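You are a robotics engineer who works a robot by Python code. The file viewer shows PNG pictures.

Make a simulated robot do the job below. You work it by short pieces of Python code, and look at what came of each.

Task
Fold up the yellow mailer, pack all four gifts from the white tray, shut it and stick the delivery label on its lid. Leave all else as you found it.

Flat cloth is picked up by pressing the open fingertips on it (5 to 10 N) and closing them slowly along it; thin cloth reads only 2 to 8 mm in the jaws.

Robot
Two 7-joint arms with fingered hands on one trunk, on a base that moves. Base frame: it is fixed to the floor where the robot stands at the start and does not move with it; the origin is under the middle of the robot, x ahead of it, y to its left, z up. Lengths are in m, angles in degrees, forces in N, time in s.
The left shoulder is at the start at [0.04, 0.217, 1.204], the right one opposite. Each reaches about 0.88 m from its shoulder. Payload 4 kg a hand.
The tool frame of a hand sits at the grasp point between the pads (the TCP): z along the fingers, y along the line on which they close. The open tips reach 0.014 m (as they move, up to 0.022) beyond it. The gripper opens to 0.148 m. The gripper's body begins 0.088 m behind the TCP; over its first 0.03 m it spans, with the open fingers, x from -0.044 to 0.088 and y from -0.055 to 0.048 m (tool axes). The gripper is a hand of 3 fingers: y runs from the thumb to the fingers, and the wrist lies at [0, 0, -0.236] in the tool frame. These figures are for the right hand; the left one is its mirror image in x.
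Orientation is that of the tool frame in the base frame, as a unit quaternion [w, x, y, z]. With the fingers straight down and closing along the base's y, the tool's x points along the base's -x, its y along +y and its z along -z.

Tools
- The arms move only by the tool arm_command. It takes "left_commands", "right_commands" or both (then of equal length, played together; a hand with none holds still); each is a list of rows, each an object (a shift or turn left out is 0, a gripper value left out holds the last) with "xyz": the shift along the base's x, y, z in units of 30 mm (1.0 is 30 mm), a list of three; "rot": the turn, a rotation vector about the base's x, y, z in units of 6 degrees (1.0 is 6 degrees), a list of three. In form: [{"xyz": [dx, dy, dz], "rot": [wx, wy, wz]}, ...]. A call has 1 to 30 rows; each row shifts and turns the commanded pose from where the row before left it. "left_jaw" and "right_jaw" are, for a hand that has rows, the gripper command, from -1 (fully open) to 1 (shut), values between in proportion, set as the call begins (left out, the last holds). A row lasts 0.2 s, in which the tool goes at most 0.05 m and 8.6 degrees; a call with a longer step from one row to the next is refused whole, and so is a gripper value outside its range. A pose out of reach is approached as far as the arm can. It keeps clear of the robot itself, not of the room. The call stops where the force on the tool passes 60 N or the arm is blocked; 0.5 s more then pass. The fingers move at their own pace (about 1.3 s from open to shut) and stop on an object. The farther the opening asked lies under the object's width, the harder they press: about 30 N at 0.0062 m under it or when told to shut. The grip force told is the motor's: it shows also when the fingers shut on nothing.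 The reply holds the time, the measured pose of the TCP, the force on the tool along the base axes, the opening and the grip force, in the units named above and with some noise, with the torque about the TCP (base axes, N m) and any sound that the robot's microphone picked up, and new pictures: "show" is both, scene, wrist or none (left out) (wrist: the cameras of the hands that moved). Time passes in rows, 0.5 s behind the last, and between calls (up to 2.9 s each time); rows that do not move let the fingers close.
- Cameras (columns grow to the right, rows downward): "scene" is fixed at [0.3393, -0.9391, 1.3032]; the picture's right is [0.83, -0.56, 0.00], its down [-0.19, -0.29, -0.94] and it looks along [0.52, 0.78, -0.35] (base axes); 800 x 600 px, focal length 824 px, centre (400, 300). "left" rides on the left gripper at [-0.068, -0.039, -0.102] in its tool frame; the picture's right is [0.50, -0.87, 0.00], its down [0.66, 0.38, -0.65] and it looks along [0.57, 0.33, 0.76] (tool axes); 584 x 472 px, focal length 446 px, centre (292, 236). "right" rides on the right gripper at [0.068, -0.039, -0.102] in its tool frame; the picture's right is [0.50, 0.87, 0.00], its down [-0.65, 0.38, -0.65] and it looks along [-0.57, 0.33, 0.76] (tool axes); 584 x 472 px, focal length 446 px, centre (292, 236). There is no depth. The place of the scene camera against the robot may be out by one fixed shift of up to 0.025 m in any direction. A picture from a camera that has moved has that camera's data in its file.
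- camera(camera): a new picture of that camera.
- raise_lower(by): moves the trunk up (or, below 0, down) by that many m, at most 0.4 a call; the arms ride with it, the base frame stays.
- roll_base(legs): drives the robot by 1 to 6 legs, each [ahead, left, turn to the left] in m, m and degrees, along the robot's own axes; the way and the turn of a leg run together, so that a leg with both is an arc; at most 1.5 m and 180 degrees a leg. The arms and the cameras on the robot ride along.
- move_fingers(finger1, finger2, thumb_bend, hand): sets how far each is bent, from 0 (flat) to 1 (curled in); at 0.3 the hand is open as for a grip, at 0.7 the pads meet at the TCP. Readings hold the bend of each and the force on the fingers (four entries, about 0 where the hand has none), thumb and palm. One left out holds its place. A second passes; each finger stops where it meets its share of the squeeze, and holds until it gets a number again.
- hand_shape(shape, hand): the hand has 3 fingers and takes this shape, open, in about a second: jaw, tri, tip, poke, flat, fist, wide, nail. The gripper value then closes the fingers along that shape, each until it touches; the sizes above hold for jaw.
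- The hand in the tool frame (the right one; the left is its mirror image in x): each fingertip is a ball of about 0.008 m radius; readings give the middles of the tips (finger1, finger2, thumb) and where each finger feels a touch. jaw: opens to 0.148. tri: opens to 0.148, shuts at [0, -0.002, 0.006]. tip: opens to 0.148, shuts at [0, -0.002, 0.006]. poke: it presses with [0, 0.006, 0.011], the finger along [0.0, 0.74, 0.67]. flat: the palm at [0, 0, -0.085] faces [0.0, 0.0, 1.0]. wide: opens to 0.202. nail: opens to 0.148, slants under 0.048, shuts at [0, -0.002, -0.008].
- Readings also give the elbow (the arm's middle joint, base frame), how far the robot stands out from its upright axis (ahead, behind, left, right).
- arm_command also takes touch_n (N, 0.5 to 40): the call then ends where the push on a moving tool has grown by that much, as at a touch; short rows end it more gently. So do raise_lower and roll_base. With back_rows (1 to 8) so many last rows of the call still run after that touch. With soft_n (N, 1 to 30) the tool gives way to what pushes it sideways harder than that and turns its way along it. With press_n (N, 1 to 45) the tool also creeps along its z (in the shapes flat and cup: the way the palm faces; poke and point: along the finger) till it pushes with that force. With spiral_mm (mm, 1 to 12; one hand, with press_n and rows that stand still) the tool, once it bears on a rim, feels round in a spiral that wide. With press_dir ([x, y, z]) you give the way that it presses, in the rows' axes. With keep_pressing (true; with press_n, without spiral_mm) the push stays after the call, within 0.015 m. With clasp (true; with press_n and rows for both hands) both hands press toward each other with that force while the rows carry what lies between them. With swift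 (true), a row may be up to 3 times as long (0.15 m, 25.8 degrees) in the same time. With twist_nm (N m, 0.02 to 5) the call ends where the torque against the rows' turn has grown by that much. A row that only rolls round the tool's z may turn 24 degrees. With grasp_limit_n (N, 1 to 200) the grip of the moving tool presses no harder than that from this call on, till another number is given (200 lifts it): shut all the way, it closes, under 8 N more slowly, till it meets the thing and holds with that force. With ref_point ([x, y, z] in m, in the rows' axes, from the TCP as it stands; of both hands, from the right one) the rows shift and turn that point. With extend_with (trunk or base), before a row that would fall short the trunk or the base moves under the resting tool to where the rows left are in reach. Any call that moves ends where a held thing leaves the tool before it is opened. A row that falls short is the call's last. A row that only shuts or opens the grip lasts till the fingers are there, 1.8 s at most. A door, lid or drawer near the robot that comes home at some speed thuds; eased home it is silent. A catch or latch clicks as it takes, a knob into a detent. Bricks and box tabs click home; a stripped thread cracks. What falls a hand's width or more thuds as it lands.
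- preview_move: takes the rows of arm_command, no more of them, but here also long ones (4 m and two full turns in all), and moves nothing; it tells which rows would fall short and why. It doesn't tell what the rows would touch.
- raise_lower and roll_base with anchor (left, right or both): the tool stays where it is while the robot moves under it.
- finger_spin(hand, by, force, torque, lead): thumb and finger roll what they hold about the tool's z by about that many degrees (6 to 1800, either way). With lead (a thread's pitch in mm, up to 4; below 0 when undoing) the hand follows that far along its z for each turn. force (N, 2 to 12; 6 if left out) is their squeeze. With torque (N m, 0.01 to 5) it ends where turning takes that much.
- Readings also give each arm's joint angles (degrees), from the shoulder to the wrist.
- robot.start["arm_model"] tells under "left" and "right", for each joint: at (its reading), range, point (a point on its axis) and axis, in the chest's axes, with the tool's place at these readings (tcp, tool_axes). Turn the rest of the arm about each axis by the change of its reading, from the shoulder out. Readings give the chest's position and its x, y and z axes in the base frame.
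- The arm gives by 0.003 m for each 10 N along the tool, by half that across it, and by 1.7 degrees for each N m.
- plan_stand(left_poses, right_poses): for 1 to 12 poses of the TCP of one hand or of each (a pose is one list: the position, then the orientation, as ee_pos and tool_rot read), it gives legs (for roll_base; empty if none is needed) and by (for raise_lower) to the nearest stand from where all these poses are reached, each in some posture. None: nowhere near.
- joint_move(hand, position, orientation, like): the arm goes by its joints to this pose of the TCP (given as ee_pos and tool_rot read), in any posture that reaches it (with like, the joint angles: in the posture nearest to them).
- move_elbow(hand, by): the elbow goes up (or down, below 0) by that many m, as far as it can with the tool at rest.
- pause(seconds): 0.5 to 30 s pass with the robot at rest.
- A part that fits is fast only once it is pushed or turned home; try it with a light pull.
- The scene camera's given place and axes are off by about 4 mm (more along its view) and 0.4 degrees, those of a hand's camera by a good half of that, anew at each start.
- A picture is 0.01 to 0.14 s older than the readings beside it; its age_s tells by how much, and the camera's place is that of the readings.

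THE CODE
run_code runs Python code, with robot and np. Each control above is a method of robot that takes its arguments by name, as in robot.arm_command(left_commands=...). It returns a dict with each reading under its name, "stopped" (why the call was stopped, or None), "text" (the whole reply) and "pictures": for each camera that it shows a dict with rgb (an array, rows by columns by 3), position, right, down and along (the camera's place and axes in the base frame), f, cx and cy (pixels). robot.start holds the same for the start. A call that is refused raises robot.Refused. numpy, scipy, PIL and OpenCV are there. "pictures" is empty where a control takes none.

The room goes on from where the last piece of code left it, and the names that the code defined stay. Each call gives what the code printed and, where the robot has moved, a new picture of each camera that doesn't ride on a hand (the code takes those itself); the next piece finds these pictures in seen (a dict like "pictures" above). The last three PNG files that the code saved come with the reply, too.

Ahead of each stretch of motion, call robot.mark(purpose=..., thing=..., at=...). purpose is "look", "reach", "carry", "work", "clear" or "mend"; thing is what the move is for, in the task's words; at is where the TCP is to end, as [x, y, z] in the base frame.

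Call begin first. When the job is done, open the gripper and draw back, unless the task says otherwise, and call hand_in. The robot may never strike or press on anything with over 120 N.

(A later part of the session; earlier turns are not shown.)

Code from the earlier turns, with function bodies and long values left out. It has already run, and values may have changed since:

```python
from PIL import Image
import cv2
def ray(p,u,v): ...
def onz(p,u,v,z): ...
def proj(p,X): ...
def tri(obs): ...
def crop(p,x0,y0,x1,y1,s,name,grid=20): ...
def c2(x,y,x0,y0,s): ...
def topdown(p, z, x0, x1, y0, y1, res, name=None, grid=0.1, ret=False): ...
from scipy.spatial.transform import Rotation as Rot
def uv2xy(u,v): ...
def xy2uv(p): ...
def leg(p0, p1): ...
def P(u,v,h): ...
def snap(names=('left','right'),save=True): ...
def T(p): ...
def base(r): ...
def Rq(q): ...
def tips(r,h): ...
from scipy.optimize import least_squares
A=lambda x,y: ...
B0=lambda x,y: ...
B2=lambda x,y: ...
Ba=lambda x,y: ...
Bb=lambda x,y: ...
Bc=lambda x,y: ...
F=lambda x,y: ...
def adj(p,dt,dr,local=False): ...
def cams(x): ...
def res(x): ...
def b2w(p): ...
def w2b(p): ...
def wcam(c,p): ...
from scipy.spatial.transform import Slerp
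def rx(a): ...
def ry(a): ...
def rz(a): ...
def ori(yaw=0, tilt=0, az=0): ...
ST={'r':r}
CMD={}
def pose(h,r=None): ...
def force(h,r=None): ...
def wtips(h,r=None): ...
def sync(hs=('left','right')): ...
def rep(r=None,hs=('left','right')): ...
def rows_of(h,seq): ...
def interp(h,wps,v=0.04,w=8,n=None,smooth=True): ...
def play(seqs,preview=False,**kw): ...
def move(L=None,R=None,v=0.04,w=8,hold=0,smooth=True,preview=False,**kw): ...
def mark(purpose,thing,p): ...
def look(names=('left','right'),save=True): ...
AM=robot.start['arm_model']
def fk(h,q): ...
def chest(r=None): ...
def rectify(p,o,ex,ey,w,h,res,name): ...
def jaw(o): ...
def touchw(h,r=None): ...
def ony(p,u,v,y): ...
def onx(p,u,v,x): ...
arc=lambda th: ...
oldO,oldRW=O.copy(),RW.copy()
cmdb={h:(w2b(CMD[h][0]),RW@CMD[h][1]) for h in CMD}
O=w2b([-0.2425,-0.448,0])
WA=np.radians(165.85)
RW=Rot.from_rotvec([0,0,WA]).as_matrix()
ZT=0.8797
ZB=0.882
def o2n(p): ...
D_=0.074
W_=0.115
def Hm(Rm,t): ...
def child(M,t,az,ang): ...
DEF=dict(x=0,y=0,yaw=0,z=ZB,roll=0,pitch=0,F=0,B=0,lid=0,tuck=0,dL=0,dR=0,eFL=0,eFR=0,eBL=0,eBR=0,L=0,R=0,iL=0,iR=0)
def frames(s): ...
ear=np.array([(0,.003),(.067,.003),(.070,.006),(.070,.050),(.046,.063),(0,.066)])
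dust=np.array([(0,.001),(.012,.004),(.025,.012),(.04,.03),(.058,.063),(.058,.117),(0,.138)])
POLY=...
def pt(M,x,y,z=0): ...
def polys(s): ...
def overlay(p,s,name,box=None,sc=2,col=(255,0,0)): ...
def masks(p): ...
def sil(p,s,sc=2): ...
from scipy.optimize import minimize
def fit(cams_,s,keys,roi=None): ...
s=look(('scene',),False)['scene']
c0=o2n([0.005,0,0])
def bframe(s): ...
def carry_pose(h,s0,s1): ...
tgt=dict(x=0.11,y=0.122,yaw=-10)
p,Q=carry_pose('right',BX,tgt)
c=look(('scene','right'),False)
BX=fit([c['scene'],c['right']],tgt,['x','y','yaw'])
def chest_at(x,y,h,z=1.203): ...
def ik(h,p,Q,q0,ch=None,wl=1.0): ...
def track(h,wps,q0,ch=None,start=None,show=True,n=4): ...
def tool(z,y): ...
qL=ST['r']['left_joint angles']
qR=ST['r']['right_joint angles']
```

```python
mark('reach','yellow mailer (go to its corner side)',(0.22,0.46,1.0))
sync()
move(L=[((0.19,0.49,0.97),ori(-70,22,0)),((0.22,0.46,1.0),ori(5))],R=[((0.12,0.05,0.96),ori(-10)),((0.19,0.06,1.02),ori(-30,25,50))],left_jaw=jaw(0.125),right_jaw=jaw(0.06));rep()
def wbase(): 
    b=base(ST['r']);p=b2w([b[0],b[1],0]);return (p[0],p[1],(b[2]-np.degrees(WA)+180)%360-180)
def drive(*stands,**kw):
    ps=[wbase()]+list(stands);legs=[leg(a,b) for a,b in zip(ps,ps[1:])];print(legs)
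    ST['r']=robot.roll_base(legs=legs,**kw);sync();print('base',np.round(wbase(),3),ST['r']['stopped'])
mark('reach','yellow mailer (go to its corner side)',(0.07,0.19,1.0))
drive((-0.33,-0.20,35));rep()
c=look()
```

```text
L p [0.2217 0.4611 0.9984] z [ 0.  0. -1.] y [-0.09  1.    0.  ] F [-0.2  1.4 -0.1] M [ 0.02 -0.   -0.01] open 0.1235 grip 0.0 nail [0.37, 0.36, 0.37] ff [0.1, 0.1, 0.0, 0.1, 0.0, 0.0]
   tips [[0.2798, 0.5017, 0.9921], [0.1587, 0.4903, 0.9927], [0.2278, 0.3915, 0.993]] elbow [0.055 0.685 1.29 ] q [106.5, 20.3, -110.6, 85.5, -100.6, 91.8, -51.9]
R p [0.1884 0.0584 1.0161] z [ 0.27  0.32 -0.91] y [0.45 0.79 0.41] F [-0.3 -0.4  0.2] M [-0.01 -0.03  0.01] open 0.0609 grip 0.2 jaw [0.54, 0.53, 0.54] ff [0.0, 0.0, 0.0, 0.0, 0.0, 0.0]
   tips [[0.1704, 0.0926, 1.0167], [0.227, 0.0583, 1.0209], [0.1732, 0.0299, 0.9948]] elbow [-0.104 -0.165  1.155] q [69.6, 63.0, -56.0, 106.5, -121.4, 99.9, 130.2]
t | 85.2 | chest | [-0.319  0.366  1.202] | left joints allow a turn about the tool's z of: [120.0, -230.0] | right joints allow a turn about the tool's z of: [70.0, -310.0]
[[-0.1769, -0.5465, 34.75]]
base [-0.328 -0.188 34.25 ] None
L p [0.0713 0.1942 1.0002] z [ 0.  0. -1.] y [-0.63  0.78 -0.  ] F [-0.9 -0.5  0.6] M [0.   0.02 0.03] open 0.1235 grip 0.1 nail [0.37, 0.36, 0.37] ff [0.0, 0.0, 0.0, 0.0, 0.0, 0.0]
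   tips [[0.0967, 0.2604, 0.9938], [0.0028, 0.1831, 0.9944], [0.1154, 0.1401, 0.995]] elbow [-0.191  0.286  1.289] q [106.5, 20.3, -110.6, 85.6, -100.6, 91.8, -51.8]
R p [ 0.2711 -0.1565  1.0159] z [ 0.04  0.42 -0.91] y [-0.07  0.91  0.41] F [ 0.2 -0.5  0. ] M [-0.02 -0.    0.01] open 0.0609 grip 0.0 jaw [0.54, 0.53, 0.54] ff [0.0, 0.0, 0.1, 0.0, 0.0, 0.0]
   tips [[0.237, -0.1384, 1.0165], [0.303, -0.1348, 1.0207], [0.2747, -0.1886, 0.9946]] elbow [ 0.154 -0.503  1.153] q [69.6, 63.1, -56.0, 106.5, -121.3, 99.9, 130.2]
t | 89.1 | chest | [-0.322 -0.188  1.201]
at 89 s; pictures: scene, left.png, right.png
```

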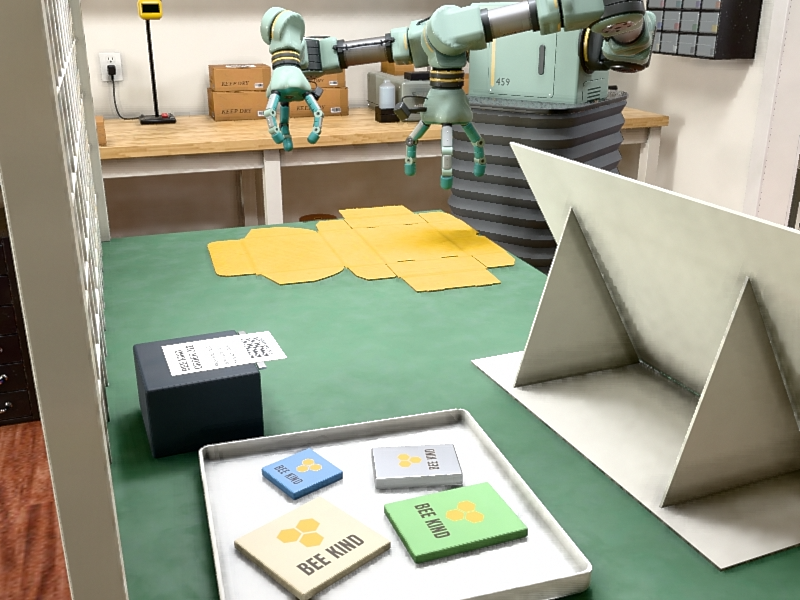

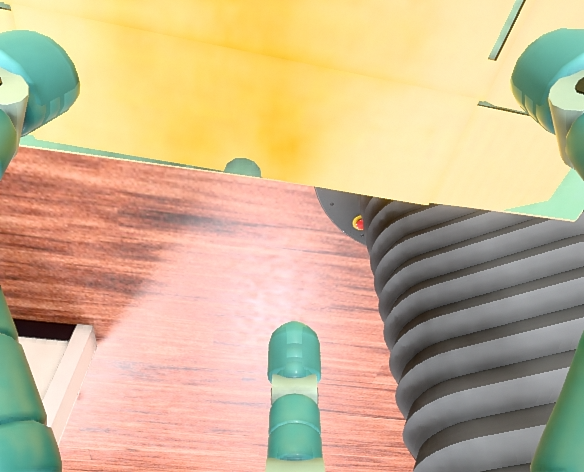

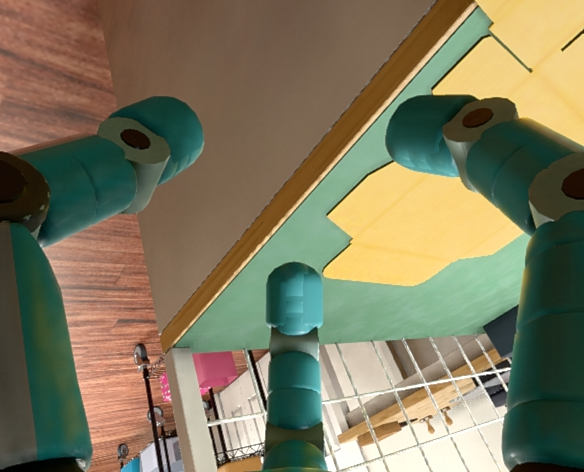

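```python
BX=fit([wcam('scene',seen['scene']),c['left'],c['right']],BX,['x','y','yaw']);print(BX)
def bp(x,y,z=0,s=None): return pt(bframe(s or BX),x,y,z)
def bo(yaw=0,tilt=0,az=0,s=None): return bframe(s or BX)[:3,:3]@ori(yaw,tilt,az)
mark('reach','yellow mailer (its base)',bp(-0.003,0.0,0.016))
move(L=[(bp(-0.03,0,0.08),bo(110)),(bp(-0.003,0.0,0.022),bo(180))])
move(L=[(bp(-0.003,0.0,0.008),None)],v=0.003,smooth=False,touch_n=5);rep(hs=['left']);print(touchw('left'))
tgt=dict(x=0.11,y=0.122,yaw=-10)
p,Q=carry_pose('left',BX,tgt);print(p)
mark('carry','yellow mailer (slide to the table corner)',p)
seq=[CMD['left']]*2+interp('left',[(p,Q)],v=0.014)
play({'left':seq},press_n=9,press_dir=[0,0,-1]);rep(hs=['left'])
c=look(('scene','left','right'),False);BX=fit([c['scene'],c['right'],c['left']],tgt,['x','y','yaw']);print(BX)
overlay(c['scene'],BX,'a.png',(160,170,520,330),3);overlay(c['right'],BX,'b.png');overlay(c['left'],BX,'c.png')
```

```text
{'x': 0.1451, 'y': 0.2071, 'yaw': -2.489}
L p [0.1427 0.209  0.8964] z [ 0. -0. -1.] y [-0.05 -1.    0.  ] F [-0.7 -1.2  2.8] M [-0.04 -0.05 -0.03] open 0.1236 grip 0.0 nail [0.36, 0.36, 0.37] ff [0.8, 1.2, 0.0, 0.1, 0.2, 0.0]
   tips [[0.0801, 0.176, 0.8908], [0.2013, 0.171, 0.8906], [0.1458, 0.2787, 0.8909]] elbow [-0.134  0.246  1.194] q [89.9, 9.7, -105.0, 58.9, -109.3, 91.5, 74.3]
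t | 94.9 | chest | [-0.323 -0.187  1.201] | left_touch: [[-0.0674, 0.0341, 0.0139], [0.0652, 0.0353, 0.0141], [-0.0009, -0.0719, 0.0128]] | left joints allow a turn about the tool's z of: [240.0, -100.0] | stopped in row 5 (left hand): the force on the tool changed by as much as was asked; the commanded pose now lies on the row's line, as far along as the tool got
[[0.0738, 0.178, 0.8825], [0.2062, 0.1707, 0.8826], [0.1451, 0.2808, 0.8833]]
[0.1079 0.1242 0.8964]
L p [0.1076 0.1257 0.8959] z [ 0.   -0.01 -1.  ] y [-0.17 -0.99  0.01] F [ 3.1  3.6 10.2] M [-0.22  0.29 -0.01] open 0.1258 grip 0.0 nail [0.36, 0.36, 0.36] ff [6.9, 2.3, 0.1, 0.0, 0.4, 0.0]
   tips [[0.0403, 0.1007, 0.8903], [0.1615, 0.0803, 0.8905], [0.1196, 0.1959, 0.8894]] elbow [-0.136  0.251  1.198] q [90.8, 10.9, -104.4, 79.4, -113.0, 90.1, 87.2]
t | 97.4 | chest | [-0.322 -0.186  1.201] | left_touch: [[-0.0652, 0.0371, 0.0146], [0.0658, 0.0357, 0.0138], [-0.0019, -0.0731, 0.0134]] | left joints allow a turn about the tool's z of: [260.0, -110.0]
{'x': 0.1878, 'y': 0.1547, 'yaw': -51.8235}
at 97 s; pictures: scene, a.png, b.png, c.png
```

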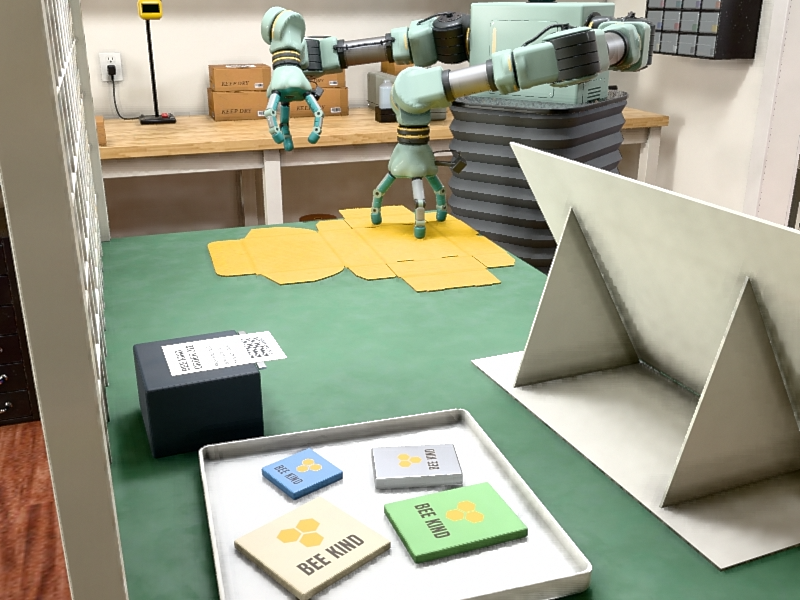

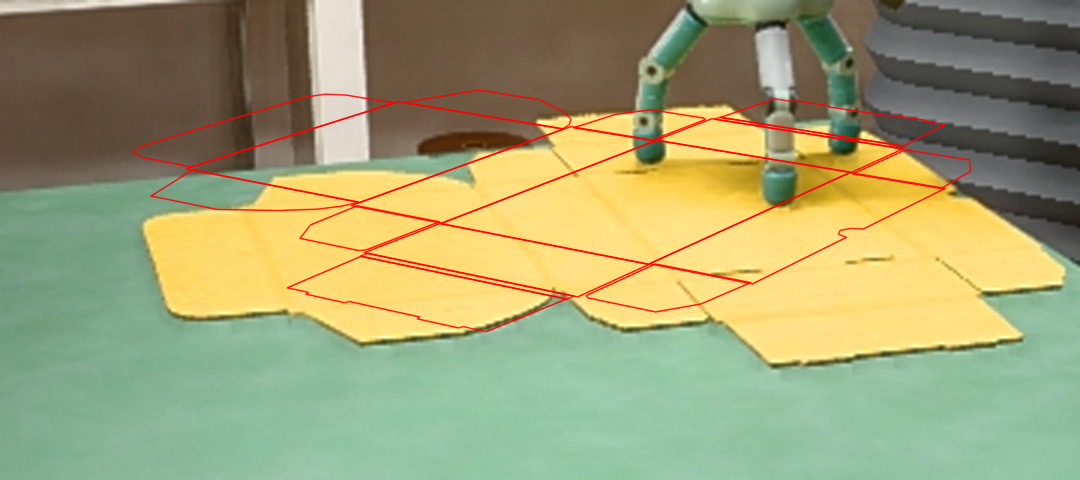

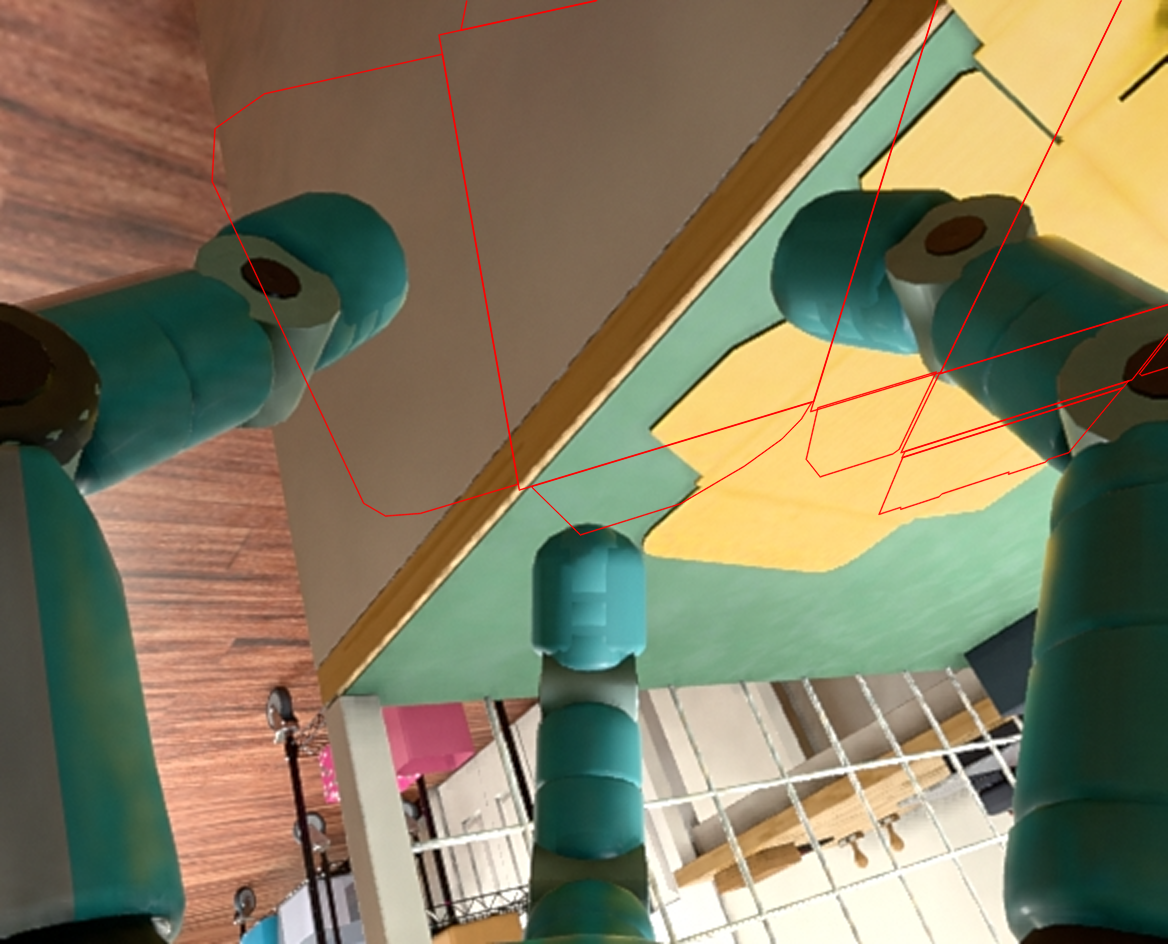

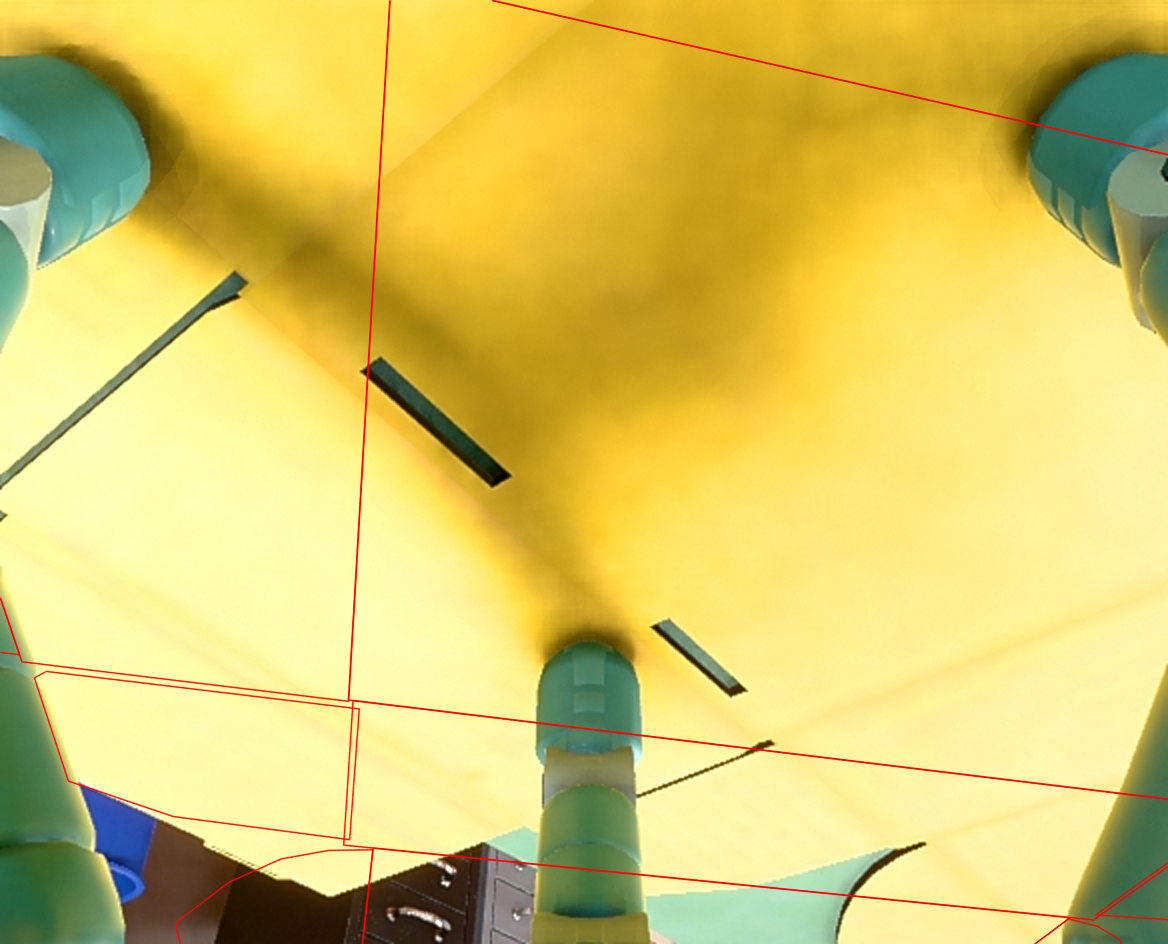

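```python
def masks(p):
    h=cv2.cvtColor(p['rgb'],cv2.COLOR_RGB2HSV).astype(int)
    yel=(h[...,0]>=19)&(h[...,0]<=33)&(h[...,1]>60)&(h[...,2]>120)
    grn=(h[...,0]>=50)&(h[...,0]<=80)&(h[...,1]>30)&(h[...,2]>50)
    return yel,grn
def fit(cams_,s,keys,wbg=0.3):
    Ws=[]
    for p in cams_:
        y,g=masks(p);Ws.append(np.where(y,-1.0,np.where(g,1.0,wbg)))
    sc=np.array([0.004 if k in'xyz' else 2.0 if k in('yaw','roll','pitch') else 6.0 for k in keys]);x0=np.array([{**DEF,**s}[k] for k in keys],float)
    def cost(x):
        t={**s,**dict(zip(keys,x0+x*sc))}
        return sum((sil(p,t)*w).sum() for p,w in zip(cams_,Ws))
    n=len(keys);o=minimize(cost,np.zeros(n),method='Nelder-Mead',options=dict(initial_simplex=np.vstack([np.zeros(n),np.eye(n)]),xatol=0.03,fatol=0.5,maxfev=120*n))
    return {**s,**{k:round(float(v),4) for k,v in zip(keys,x0+o.x*sc)}}
BX=dict(x=0.1451,y=0.2071,yaw=-2.5)
print(fit([c['scene']],BX,['x','y','yaw']))
Rr=c['right'];Ll=c['left']
for u,v in ((465,8),(300,192),(172,345)): pass
print('green edge',onz(Rr,473,5,ZT),onz(Rr,172,346,ZT),'wood',onz(Rr,469,4,ZT),onz(Rr,166,350,ZT))
print('slits by left cam',onz(Ll,122,137.5,ZB),onz(Ll,386,371,ZB),'model',bp(-0.0757,-0.1137),bp(0.0757,-0.1137))
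def prev(h,wps):
    seq=[(np.array(p,float),Q) for p,Q in wps];print(robot.preview_move(**{h+'_commands':rows_of(h,seq)})['text'])
T1=dict(x=0.11,y=0.122,yaw=-10)
def Qlid(th,a,b,s): 
    z=np.array([-np.sin(np.radians(a)),np.cos(np.radians(a)),-np.tan(np.radians(b))]);return bframe(s)[:3,:3]@ry(-th)@tool(z,[0,0,1])
def Plid(th,s,rad=0.105,y=-0.112,n=0): return bp(D_,y,0,s)+bframe(s)[:3,:3]@ry(-th)@[rad,0,n]
w=[(bp(0,-0.30,0.02),bo(0,70,90)),(bp(0,-0.243,0.002),bo(0,70,90)),(bp(0,-0.243,0.002,T1),bo(0,70,90,T1)),(bp(0,-0.30,0.02,T1),bo(0,70,90,T1)),(bp(0.17,-0.28,0.02,T1),Qlid(0,-10,20,T1))]
w+=[(Plid(t,T1),Qlid(t,a,b,T1)) for t,a,b in((0,-10,20),(30,10,15),(60,28,8),(90,42,0),(115,45,-10))]
prev('right',w);_=track('right',w,ST['r']['right_joint angles'])
```

```text
{'x': 0.1455, 'y': 0.2085, 'yaw': -2.5006}
green edge [ 0.2107 -0.0016  0.8797] [0.6505 0.0007 0.8797] wood [ 0.2117 -0.0049  0.8797] [ 0.6603 -0.0025  0.8797]
slits by left cam [0.0642 0.0961 0.882 ] [0.2187 0.0892 0.882 ] model [0.0645 0.0968 0.882 ] [0.2158 0.0902 0.882 ]
every row is in reach
right fingertips at the last pose, as now bent (base frame): [[1.223, 0.443, 0.946], [1.222, 0.392, 0.989], [1.17, 0.433, 0.985]]
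r [ 0.132 -0.093  0.902] err 0.0 q [   3.   59.  -27.  123. -105.   26.  142.] elb [ 0.03 -0.58  1.  ] wr [ 0.12 -0.31  0.98]
r [ 0.135 -0.036  0.884] err 0.0 q [   7.   43.  -23.  118. -119.   42.  139.] elb [ 0.01 -0.51  0.93] wr [ 0.12 -0.26  0.96]
r [ 0.068 -0.117  0.884] err 0.0 q [ -22.   34.   -0.  135. -130.   49.  136.] elb [-0.13 -0.56  0.91] wr [ 0.03 -0.34  0.96]
r [ 0.058 -0.173  0.902] err 0.0 q [ -32.   33.   14.  139. -117.   53.  125.] elb [-0.17 -0.59  0.93] wr [ 0.02 -0.39  0.98]
r [ 0.229 -0.183  0.902] err 0.0 q [ -11.   37.   15.  117. -115.   57.  125.] elb [-0.07 -0.55  0.91] wr [ 0.15 -0.39  0.98]
r [ 0.267 -0.019  0.882] err 0.0 q [  12.   23.   -4.  104. -138.   58.  133.] elb [-0.01 -0.4   0.88] wr [ 0.19 -0.23  0.96]
r [ 0.253 -0.017  0.934] err 0.0 q [  19.   36.  -14.  104. -119.   55.  100.] elb [ 0.05 -0.45  0.93] wr [ 0.22 -0.24  1.01]
r [ 0.215 -0.01   0.973] err 0.0 q [  32.   46.  -29.  112. -122.   61.   87.] elb [ 0.11 -0.46  0.99] wr [ 0.21 -0.22  1.08]
r [ 0.163 -0.001  0.987] err 0.0 q [  52.   49.  -52.  126. -144.   76.   90.] elb [ 0.15 -0.44  1.06] wr [ 0.13 -0.17  1.14]
r [0.12  0.007 0.977] err 0.0 q [  68.   46.  -76.  136. -163.   85.   96.] elb [ 0.18 -0.4   1.11] wr [ 0.06 -0.15  1.14]
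at 97 s; pictures: scene
```

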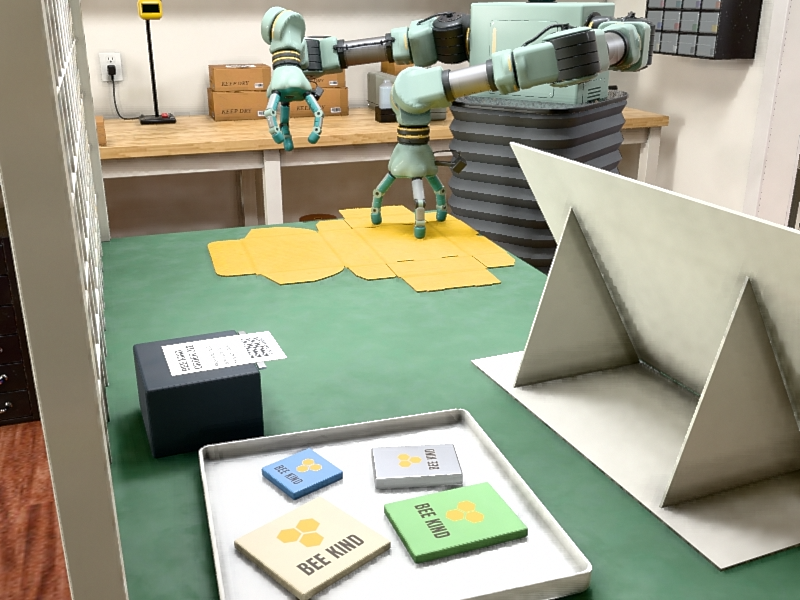

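```python
BX=dict(x=0.1455,y=0.207,yaw=-2.4)
sync()
mark('reach','yellow mailer (right flap, to pull it to the corner)',bp(0,-0.243,0.002))
QLpin=bo(180,20,0,T1)
move(L=[(CMD['left'][0]+[0,0,0.025],None),(bp(-0.035,0.0,0.04,T1),QLpin)],R=[(bp(0.02,-0.315,0.03),bo(0,62,90)),(bp(0,-0.285,0.006),bo(0,70,90))],left_jaw=jaw(0.025),right_jaw=jaw(0.045));rep()
c=look(('right',),False);overlay(c['right'],BX,'a.png')
```

```text
L p [0.0745 0.1248 0.919 ] z [ 0.34 -0.06 -0.94] y [-0.17 -0.98 -0.  ] F [ 0.3 -0.5  0. ] M [0.02 0.01 0.  ] open 0.0278 grip 13.5 nail [0.69, 0.68, 0.55] ff [0.1, 0.1, 0.0, 0.0, 0.1, 0.1]
   tips [[0.0533, 0.1179, 0.9202], [0.0874, 0.1126, 0.932], [0.076, 0.1477, 0.9266]] elbow [-0.215  0.318  1.188] q [88.7, 27.0, -99.3, 108.2, -129.4, 77.4, 109.4]
R p [ 0.1343 -0.0823  0.8874] z [ 0.04  0.94 -0.35] y [0.02 0.34 0.94] F [-0.5 -0.9 -0.8] M [ 0.02 -0.    0.01] open 0.0465 grip 0.1 jaw [0.58, 0.58, 0.57] ff [0.1, 0.0, 0.1, 0.0, 0.1, 0.0]
   tips [[0.1091, -0.071, 0.8998], [0.1601, -0.0726, 0.8992], [0.1352, -0.0874, 0.856]] elbow [ 0.055 -0.57   1.023] q [12.2, 62.4, -41.9, 121.3, -107.3, 16.6, 149.7]
t | 99.5 | chest | [-0.324 -0.186  1.2  ] | left joints allow a turn about the tool's z of: [300.0, -90.0] | right joints allow a turn about the tool's z of: [80.0, -360.0]
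at 100 s; pictures: scene, a.png
```

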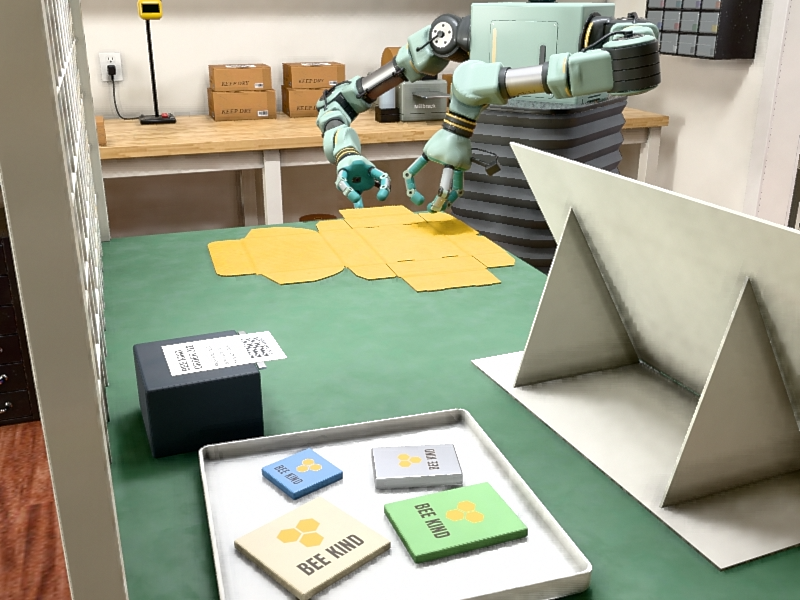

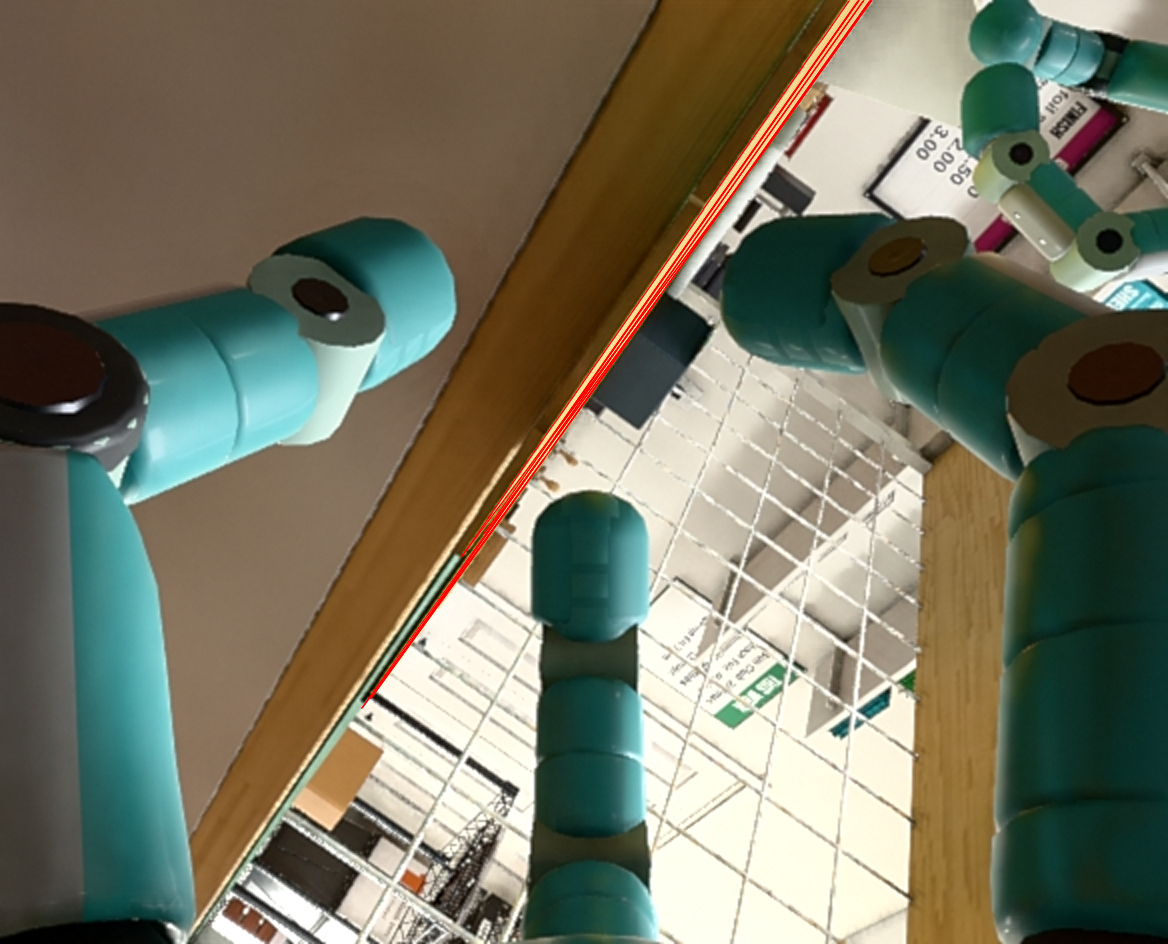

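```python
mark('reach','yellow mailer (right flap)',bp(0,-0.241,0.003))
move(R=[(bp(0,-0.241,0.003),bo(0,70,90))],v=0.02,right_jaw=jaw(0.03))
play({'right':[CMD['right']]},right_jaw=1,grasp_limit_n=15);rep(hs=['right']);print(touchw('right'))
p,Q=CMD['right'];M=bframe(T1)@np.linalg.inv(bframe(BX));p,Q=(M@np.r_[p,1])[:3],M[:3,:3]@Q
mark('carry','yellow mailer (to the table corner)',p)
move(R=[(p,Q)],v=0.018);rep(hs=['right'])
c=look(('scene','left'),False);BX=fit([c['scene']],T1,['x','y','yaw']);print(BX)
overlay(c['scene'],BX,'a.png',(160,170,520,330),3);overlay(c['left'],BX,'c.png')
```

```text
R p [ 0.1341 -0.0358  0.8863] z [ 0.04  0.94 -0.34] y [0.01 0.34 0.94] F [-0.4  0.8  3.8] M [0.19 0.02 0.03] open 0.0049 grip 14.9 jaw [0.7, 0.7, 0.67] ff [12.9, 0.1, 0.1, 0.0, 8.8, 0.0]
   tips [[0.1282, -0.0288, 0.8906], [0.1398, -0.0286, 0.8892], [0.1339, -0.0362, 0.8737]] elbow [ 0.047 -0.528  0.978] q [14.0, 52.1, -37.9, 119.0, -119.7, 27.3, 153.4]
t | 102.6 | chest | [-0.324 -0.186  1.2  ] | left_mean force: [-0.27, -0.36, 0.02] | right_mean force: [0.0, 0.01, 1.58] | right_touch: [[0.0039, 0.0029, 0.0093], -, [-0.0001, -0.0062, 0.004]] | right joints allow a turn about the tool's z of: [70.0, -360.0]
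[[0.1306, -0.0259, 0.8859], None, [0.1343, -0.0342, 0.8791]]
R p [ 0.0666 -0.1156  0.8836] z [ 0.16  0.92 -0.34] y [0.06 0.34 0.94] F [-0.3  0.9  2. ] M [0.14 0.01 0.  ] open 0.0049 grip 14.9 jaw [0.71, 0.71, 0.68] ff [0.0, 0.0, 0.0, 0.0, 12.2, 0.0]
   tips [[0.0628, -0.1077, 0.8868], [0.0732, -0.1106, 0.8867], [0.0673, -0.1141, 0.8711]] elbow [-0.098 -0.58   0.932] q [-21.1, 41.4, -6.3, 135.9, -132.5, 39.8, 146.8]
t | 104.6 | chest | [-0.325 -0.187  1.202] | right_touch: [-, -, [-0.0001, -0.0057, 0.004]] | right joints allow a turn about the tool's z of: [70.0, -360.0]
{'x': 0.1066, 'y': 0.1231, 'yaw': -9.7703}
at 105 s; pictures: scene, a.png, c.png
```

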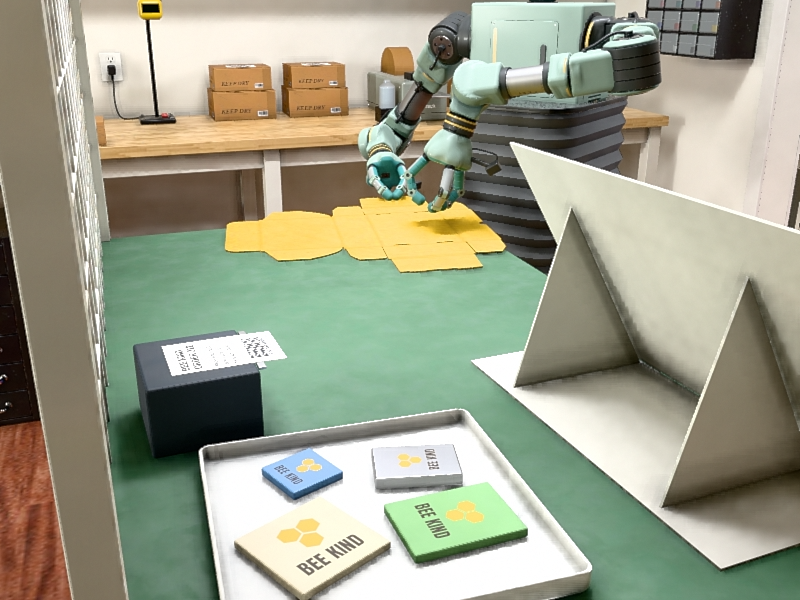

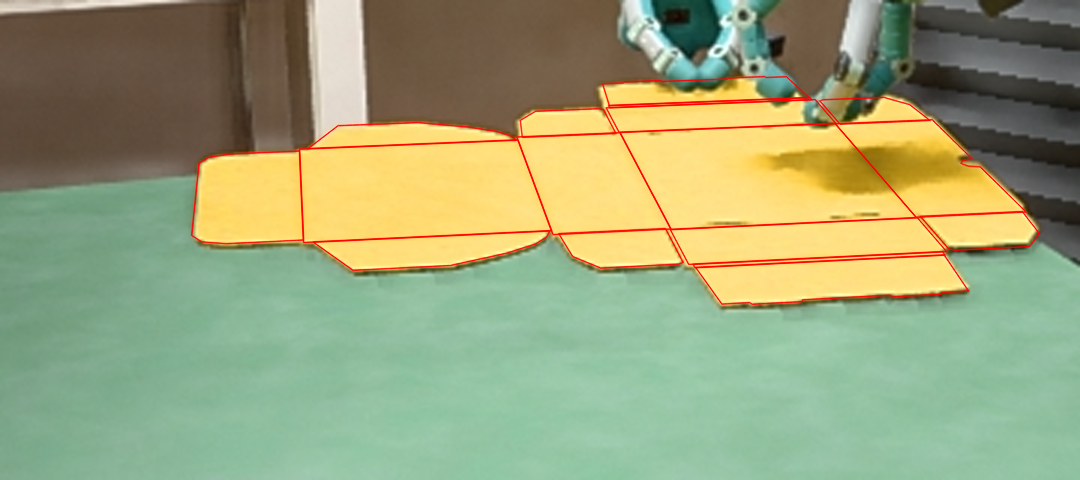

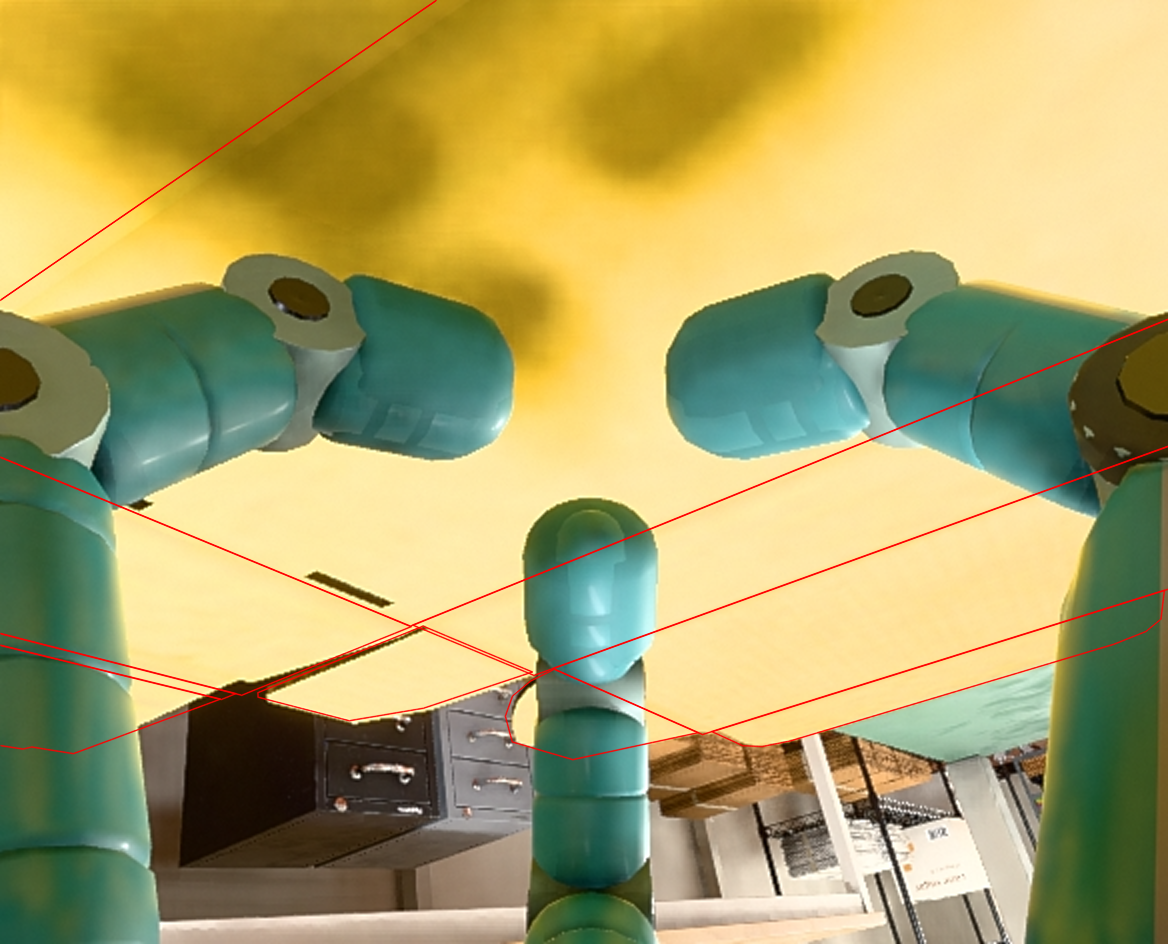

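```python
BX=dict(x=0.1075,y=0.123,yaw=-9.8)
mark('work','yellow mailer (hold its base down)',CMD['left'][0]+[0,0,-0.031])
p,Q=CMD['left'];seq=interp('left',[(p+[0.004,0,-0.028],Q)],v=0.012);seq+=[seq[-1]]*4
play({'left':seq},press_n=10,press_dir=[0,0,-1],keep_pressing=True);rep(hs=['left']);print(touchw('left'))
TH=np.array([0,-0.0235,0.006])
def cage(th,a,b,n=-0.0095,y=-0.112,rad=0.12):
    Q=Qlid(th,a,b,BX);return Plid(th,BX,rad,y,n)-Q@TH,Q
mark('reach','back wall of the yellow mailer (by the lid)',cage(0,0,20,-0.016)[0])
p,Q=CMD['right']
play({'right':[CMD['right']]},right_jaw=jaw(0.031))
move(R=[(bp(0.01,-0.285,0.008),Q),(bp(0.09,-0.29,0.01),Q),(bp(0.18,-0.22,0.009),Qlid(0,0,20,BX)),cage(0,0,20,-0.016,-0.175)],v=0.04);rep(hs=['right']);print(ST['r']['right_fingertips'])
c=look(('scene','right'),False)
overlay(c['scene'],BX,'a.png',(160,150,520,310),3);overlay(c['right'],BX,'b.png')
```

```text
L p [0.0783 0.1241 0.8879] z [ 0.32 -0.06 -0.95] y [-0.17 -0.98 -0.  ] F [-2.3 -0.4 10.7] M [-0.11  0.43 -0.03] open 0.0243 grip 0.1 nail [0.69, 0.69, 0.57] ff [11.5, 0.0, 0.1, 0.0, 0.0, 0.1]
   tips [[0.0585, 0.1168, 0.8894], [0.0889, 0.1128, 0.9018], [0.0795, 0.1444, 0.8953]] elbow [-0.21   0.314  1.168] q [85.2, 25.8, -100.2, 105.3, -131.4, 75.8, 108.9]
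t | 106.5 | chest | [-0.327 -0.188  1.201] | left_mean force: [4.55, -1.55, 16.64] | left_still pressing with: 10 | left_touch: [[-0.0387, 0.0196, -0.0061], -, -] | right_mean force: [-0.63, 0.3, 3.93] | right_touch: [-, -, [0.0004, -0.0056, 0.0039]] | left joints allow a turn about the tool's z of: [310.0, -90.0]
[[0.0369, 0.1115, 0.881], None, None]
R p [ 0.2678 -0.0809  0.8889] z [ 0.16  0.92 -0.35] y [0.06 0.34 0.94] F [-0.3  0.2  0. ] M [ 0.01 -0.03 -0.02] open 0.0305 grip 0.1 jaw [0.62, 0.61, 0.62] ff [0.1, 0.1, 0.0, 0.0, 0.0, 0.0]
   tips [[0.2502, -0.0678, 0.8976], [0.2898, -0.0743, 0.898], [0.2676, -0.0838, 0.8652]] elbow [ 0.05  -0.515  0.967] q [14.3, 48.4, -20.5, 100.0, -97.2, 40.8, 122.9]
t | 110.0 | chest | [-0.325 -0.186  1.202] | left_still pressing with: 10 | left_touch: [[-0.0228, 0.0081, -0.0014], -, -] | right joints allow a turn about the tool's z of: [50.0, -290.0]
[[0.0196, 0.0116, 0.0063], [-0.0206, 0.0121, 0.0065], [-0.0004, -0.0232, 0.0056]]
at 110 s; pictures: scene, a.png, b.png
```

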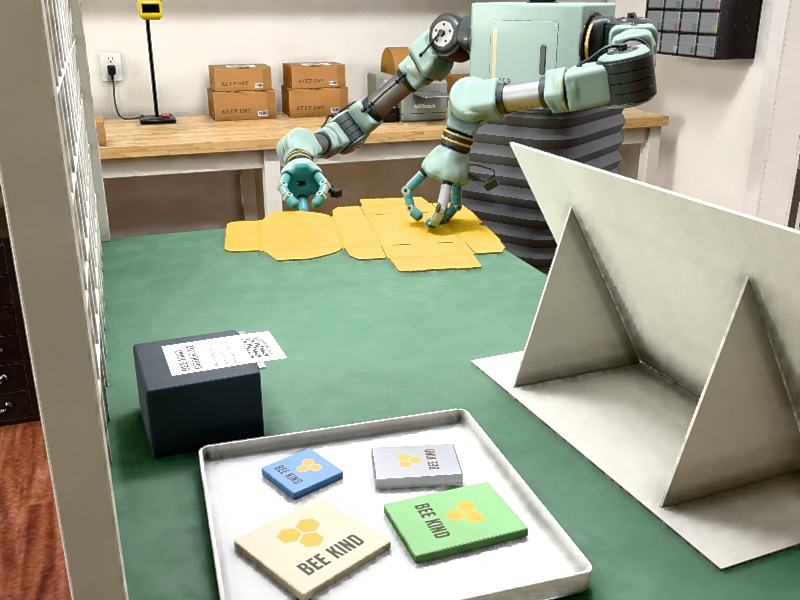

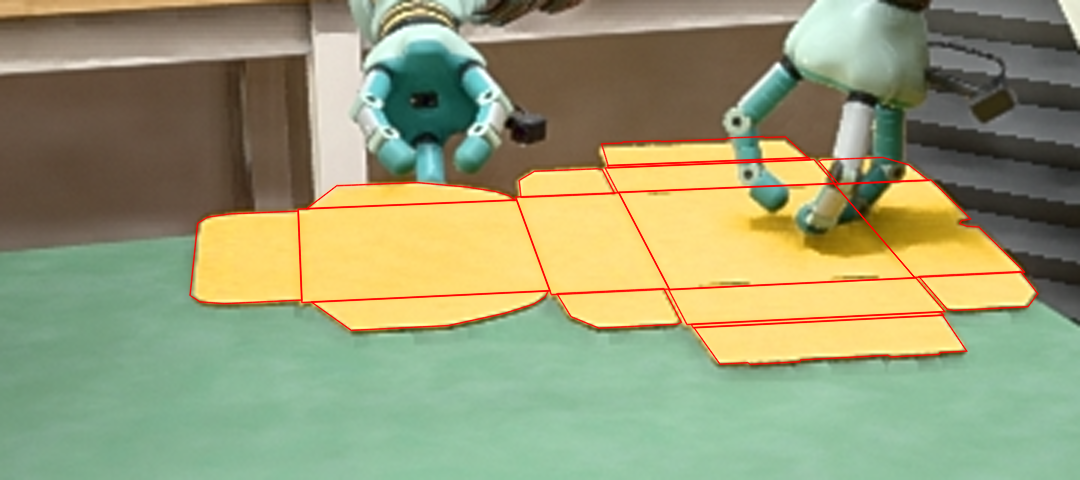

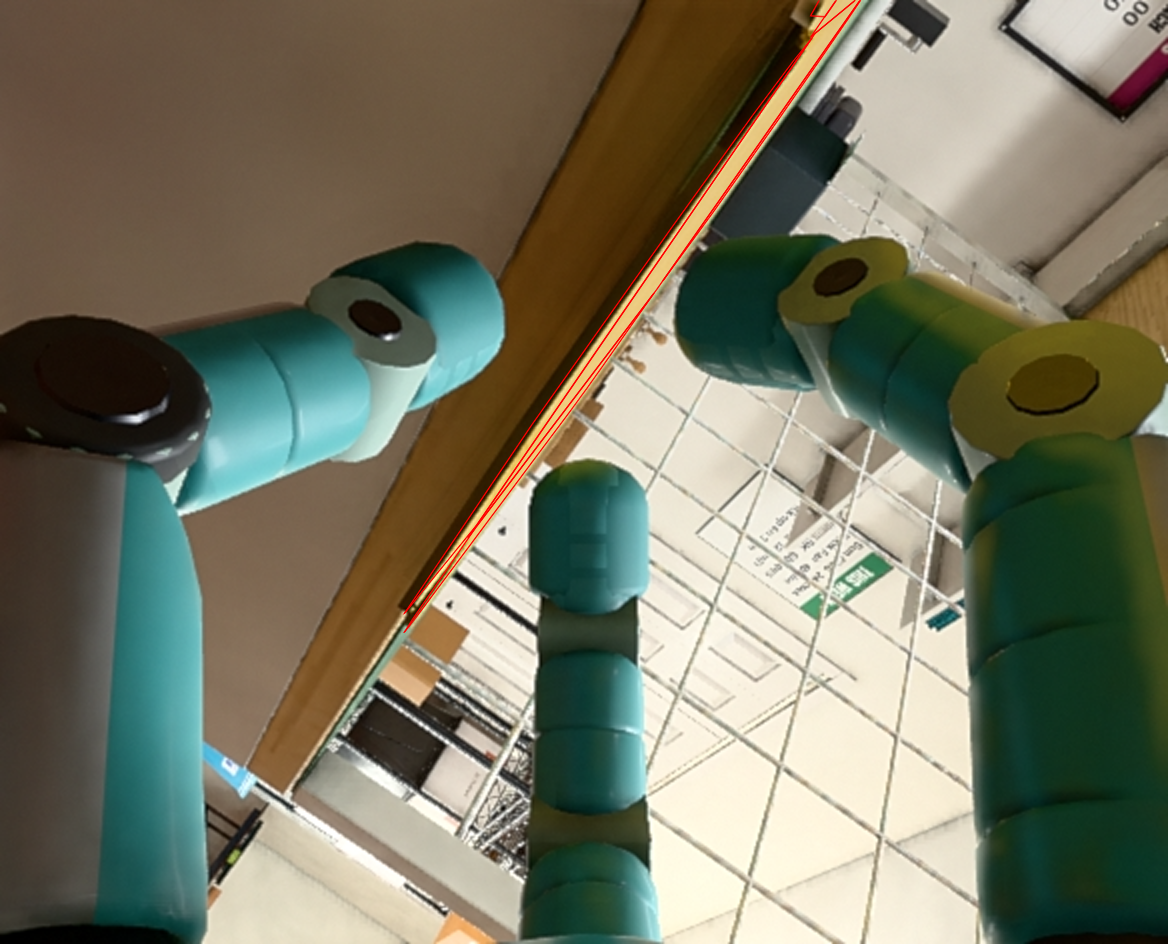

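```python
def ab(th): return float(np.interp(th,[0,30,60,90,120],[0,12,28,40,42])),float(np.interp(th,[0,30,60,90,120],[20,15,8,0,-8]))
mark('work','back wall of the yellow mailer',cage(60,*ab(60))[0])
seq=interp('right',[cage(0,0,20,-0.016)],v=0.02)
seq+=[cage(t,*ab(t)) for t in (1,4,9,15,21,27,33,39,45,51,56,60)]
play({'right':seq});rep();print(touchw('right'))
c=look(('scene','left'),False)
S1=fit([c['scene']],{**BX,'B':58,'lid':3},['B','lid','x','y','yaw']);print(S1)
overlay(c['scene'],S1,'a.png',(200,60,520,300),3.5);overlay(c['left'],S1,'b.png')
```

```text
L p [0.0772 0.1248 0.8959] z [ 0.33 -0.05 -0.94] y [-0.18 -0.98 -0.01] F [-4.8  0.6 12.4] M [-0.06  0.25 -0.05] open 0.0241 grip 0.0 nail [0.68, 0.69, 0.57] ff [12.7, 0.1, 0.0, 0.0, 0.1, 0.0]
   tips [[0.056, 0.1184, 0.8962], [0.0877, 0.1135, 0.9098], [0.0784, 0.1451, 0.9034]] elbow [-0.215  0.315  1.172] q [85.8, 26.1, -100.0, 106.4, -131.7, 76.5, 109.4]
R p [ 0.2088 -0.0107  0.9961] z [ 0.04  0.88 -0.47] y [-0.86  0.28  0.44] F [ 3.5 -1.1 -1.4] M [-0.    0.01  0.02] open 0.0304 grip 0.0 jaw [0.62, 0.61, 0.62] ff [0.1, 0.1, 0.0, 0.0, 3.5, 0.0]
   tips [[0.1891, -0.0094, 0.9832], [0.2093, 0.0062, 1.0141], [0.2291, -0.012, 0.9836]] elbow [ 0.124 -0.482  1.043] q [40.4, 53.0, -40.1, 115.9, -119.1, 53.0, 97.4]
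t | 114.0 | chest | [-0.324 -0.186  1.202] | left_still pressing with: 10 | left_touch: [[-0.02, 0.0076, -0.0009], -, -] | right_touch: [-, -, [-0.0012, -0.0164, 0.0051]] | right joints allow a turn about the tool's z of: [120.0, -360.0]
[None, None, [0.2237, -0.0103, 0.9875]]
{'x': 0.0933, 'y': 0.1078, 'yaw': -11.8833, 'B': 57.8383, 'lid': -6.1911}
at 114 s; pictures: scene, a.png, b.png
```

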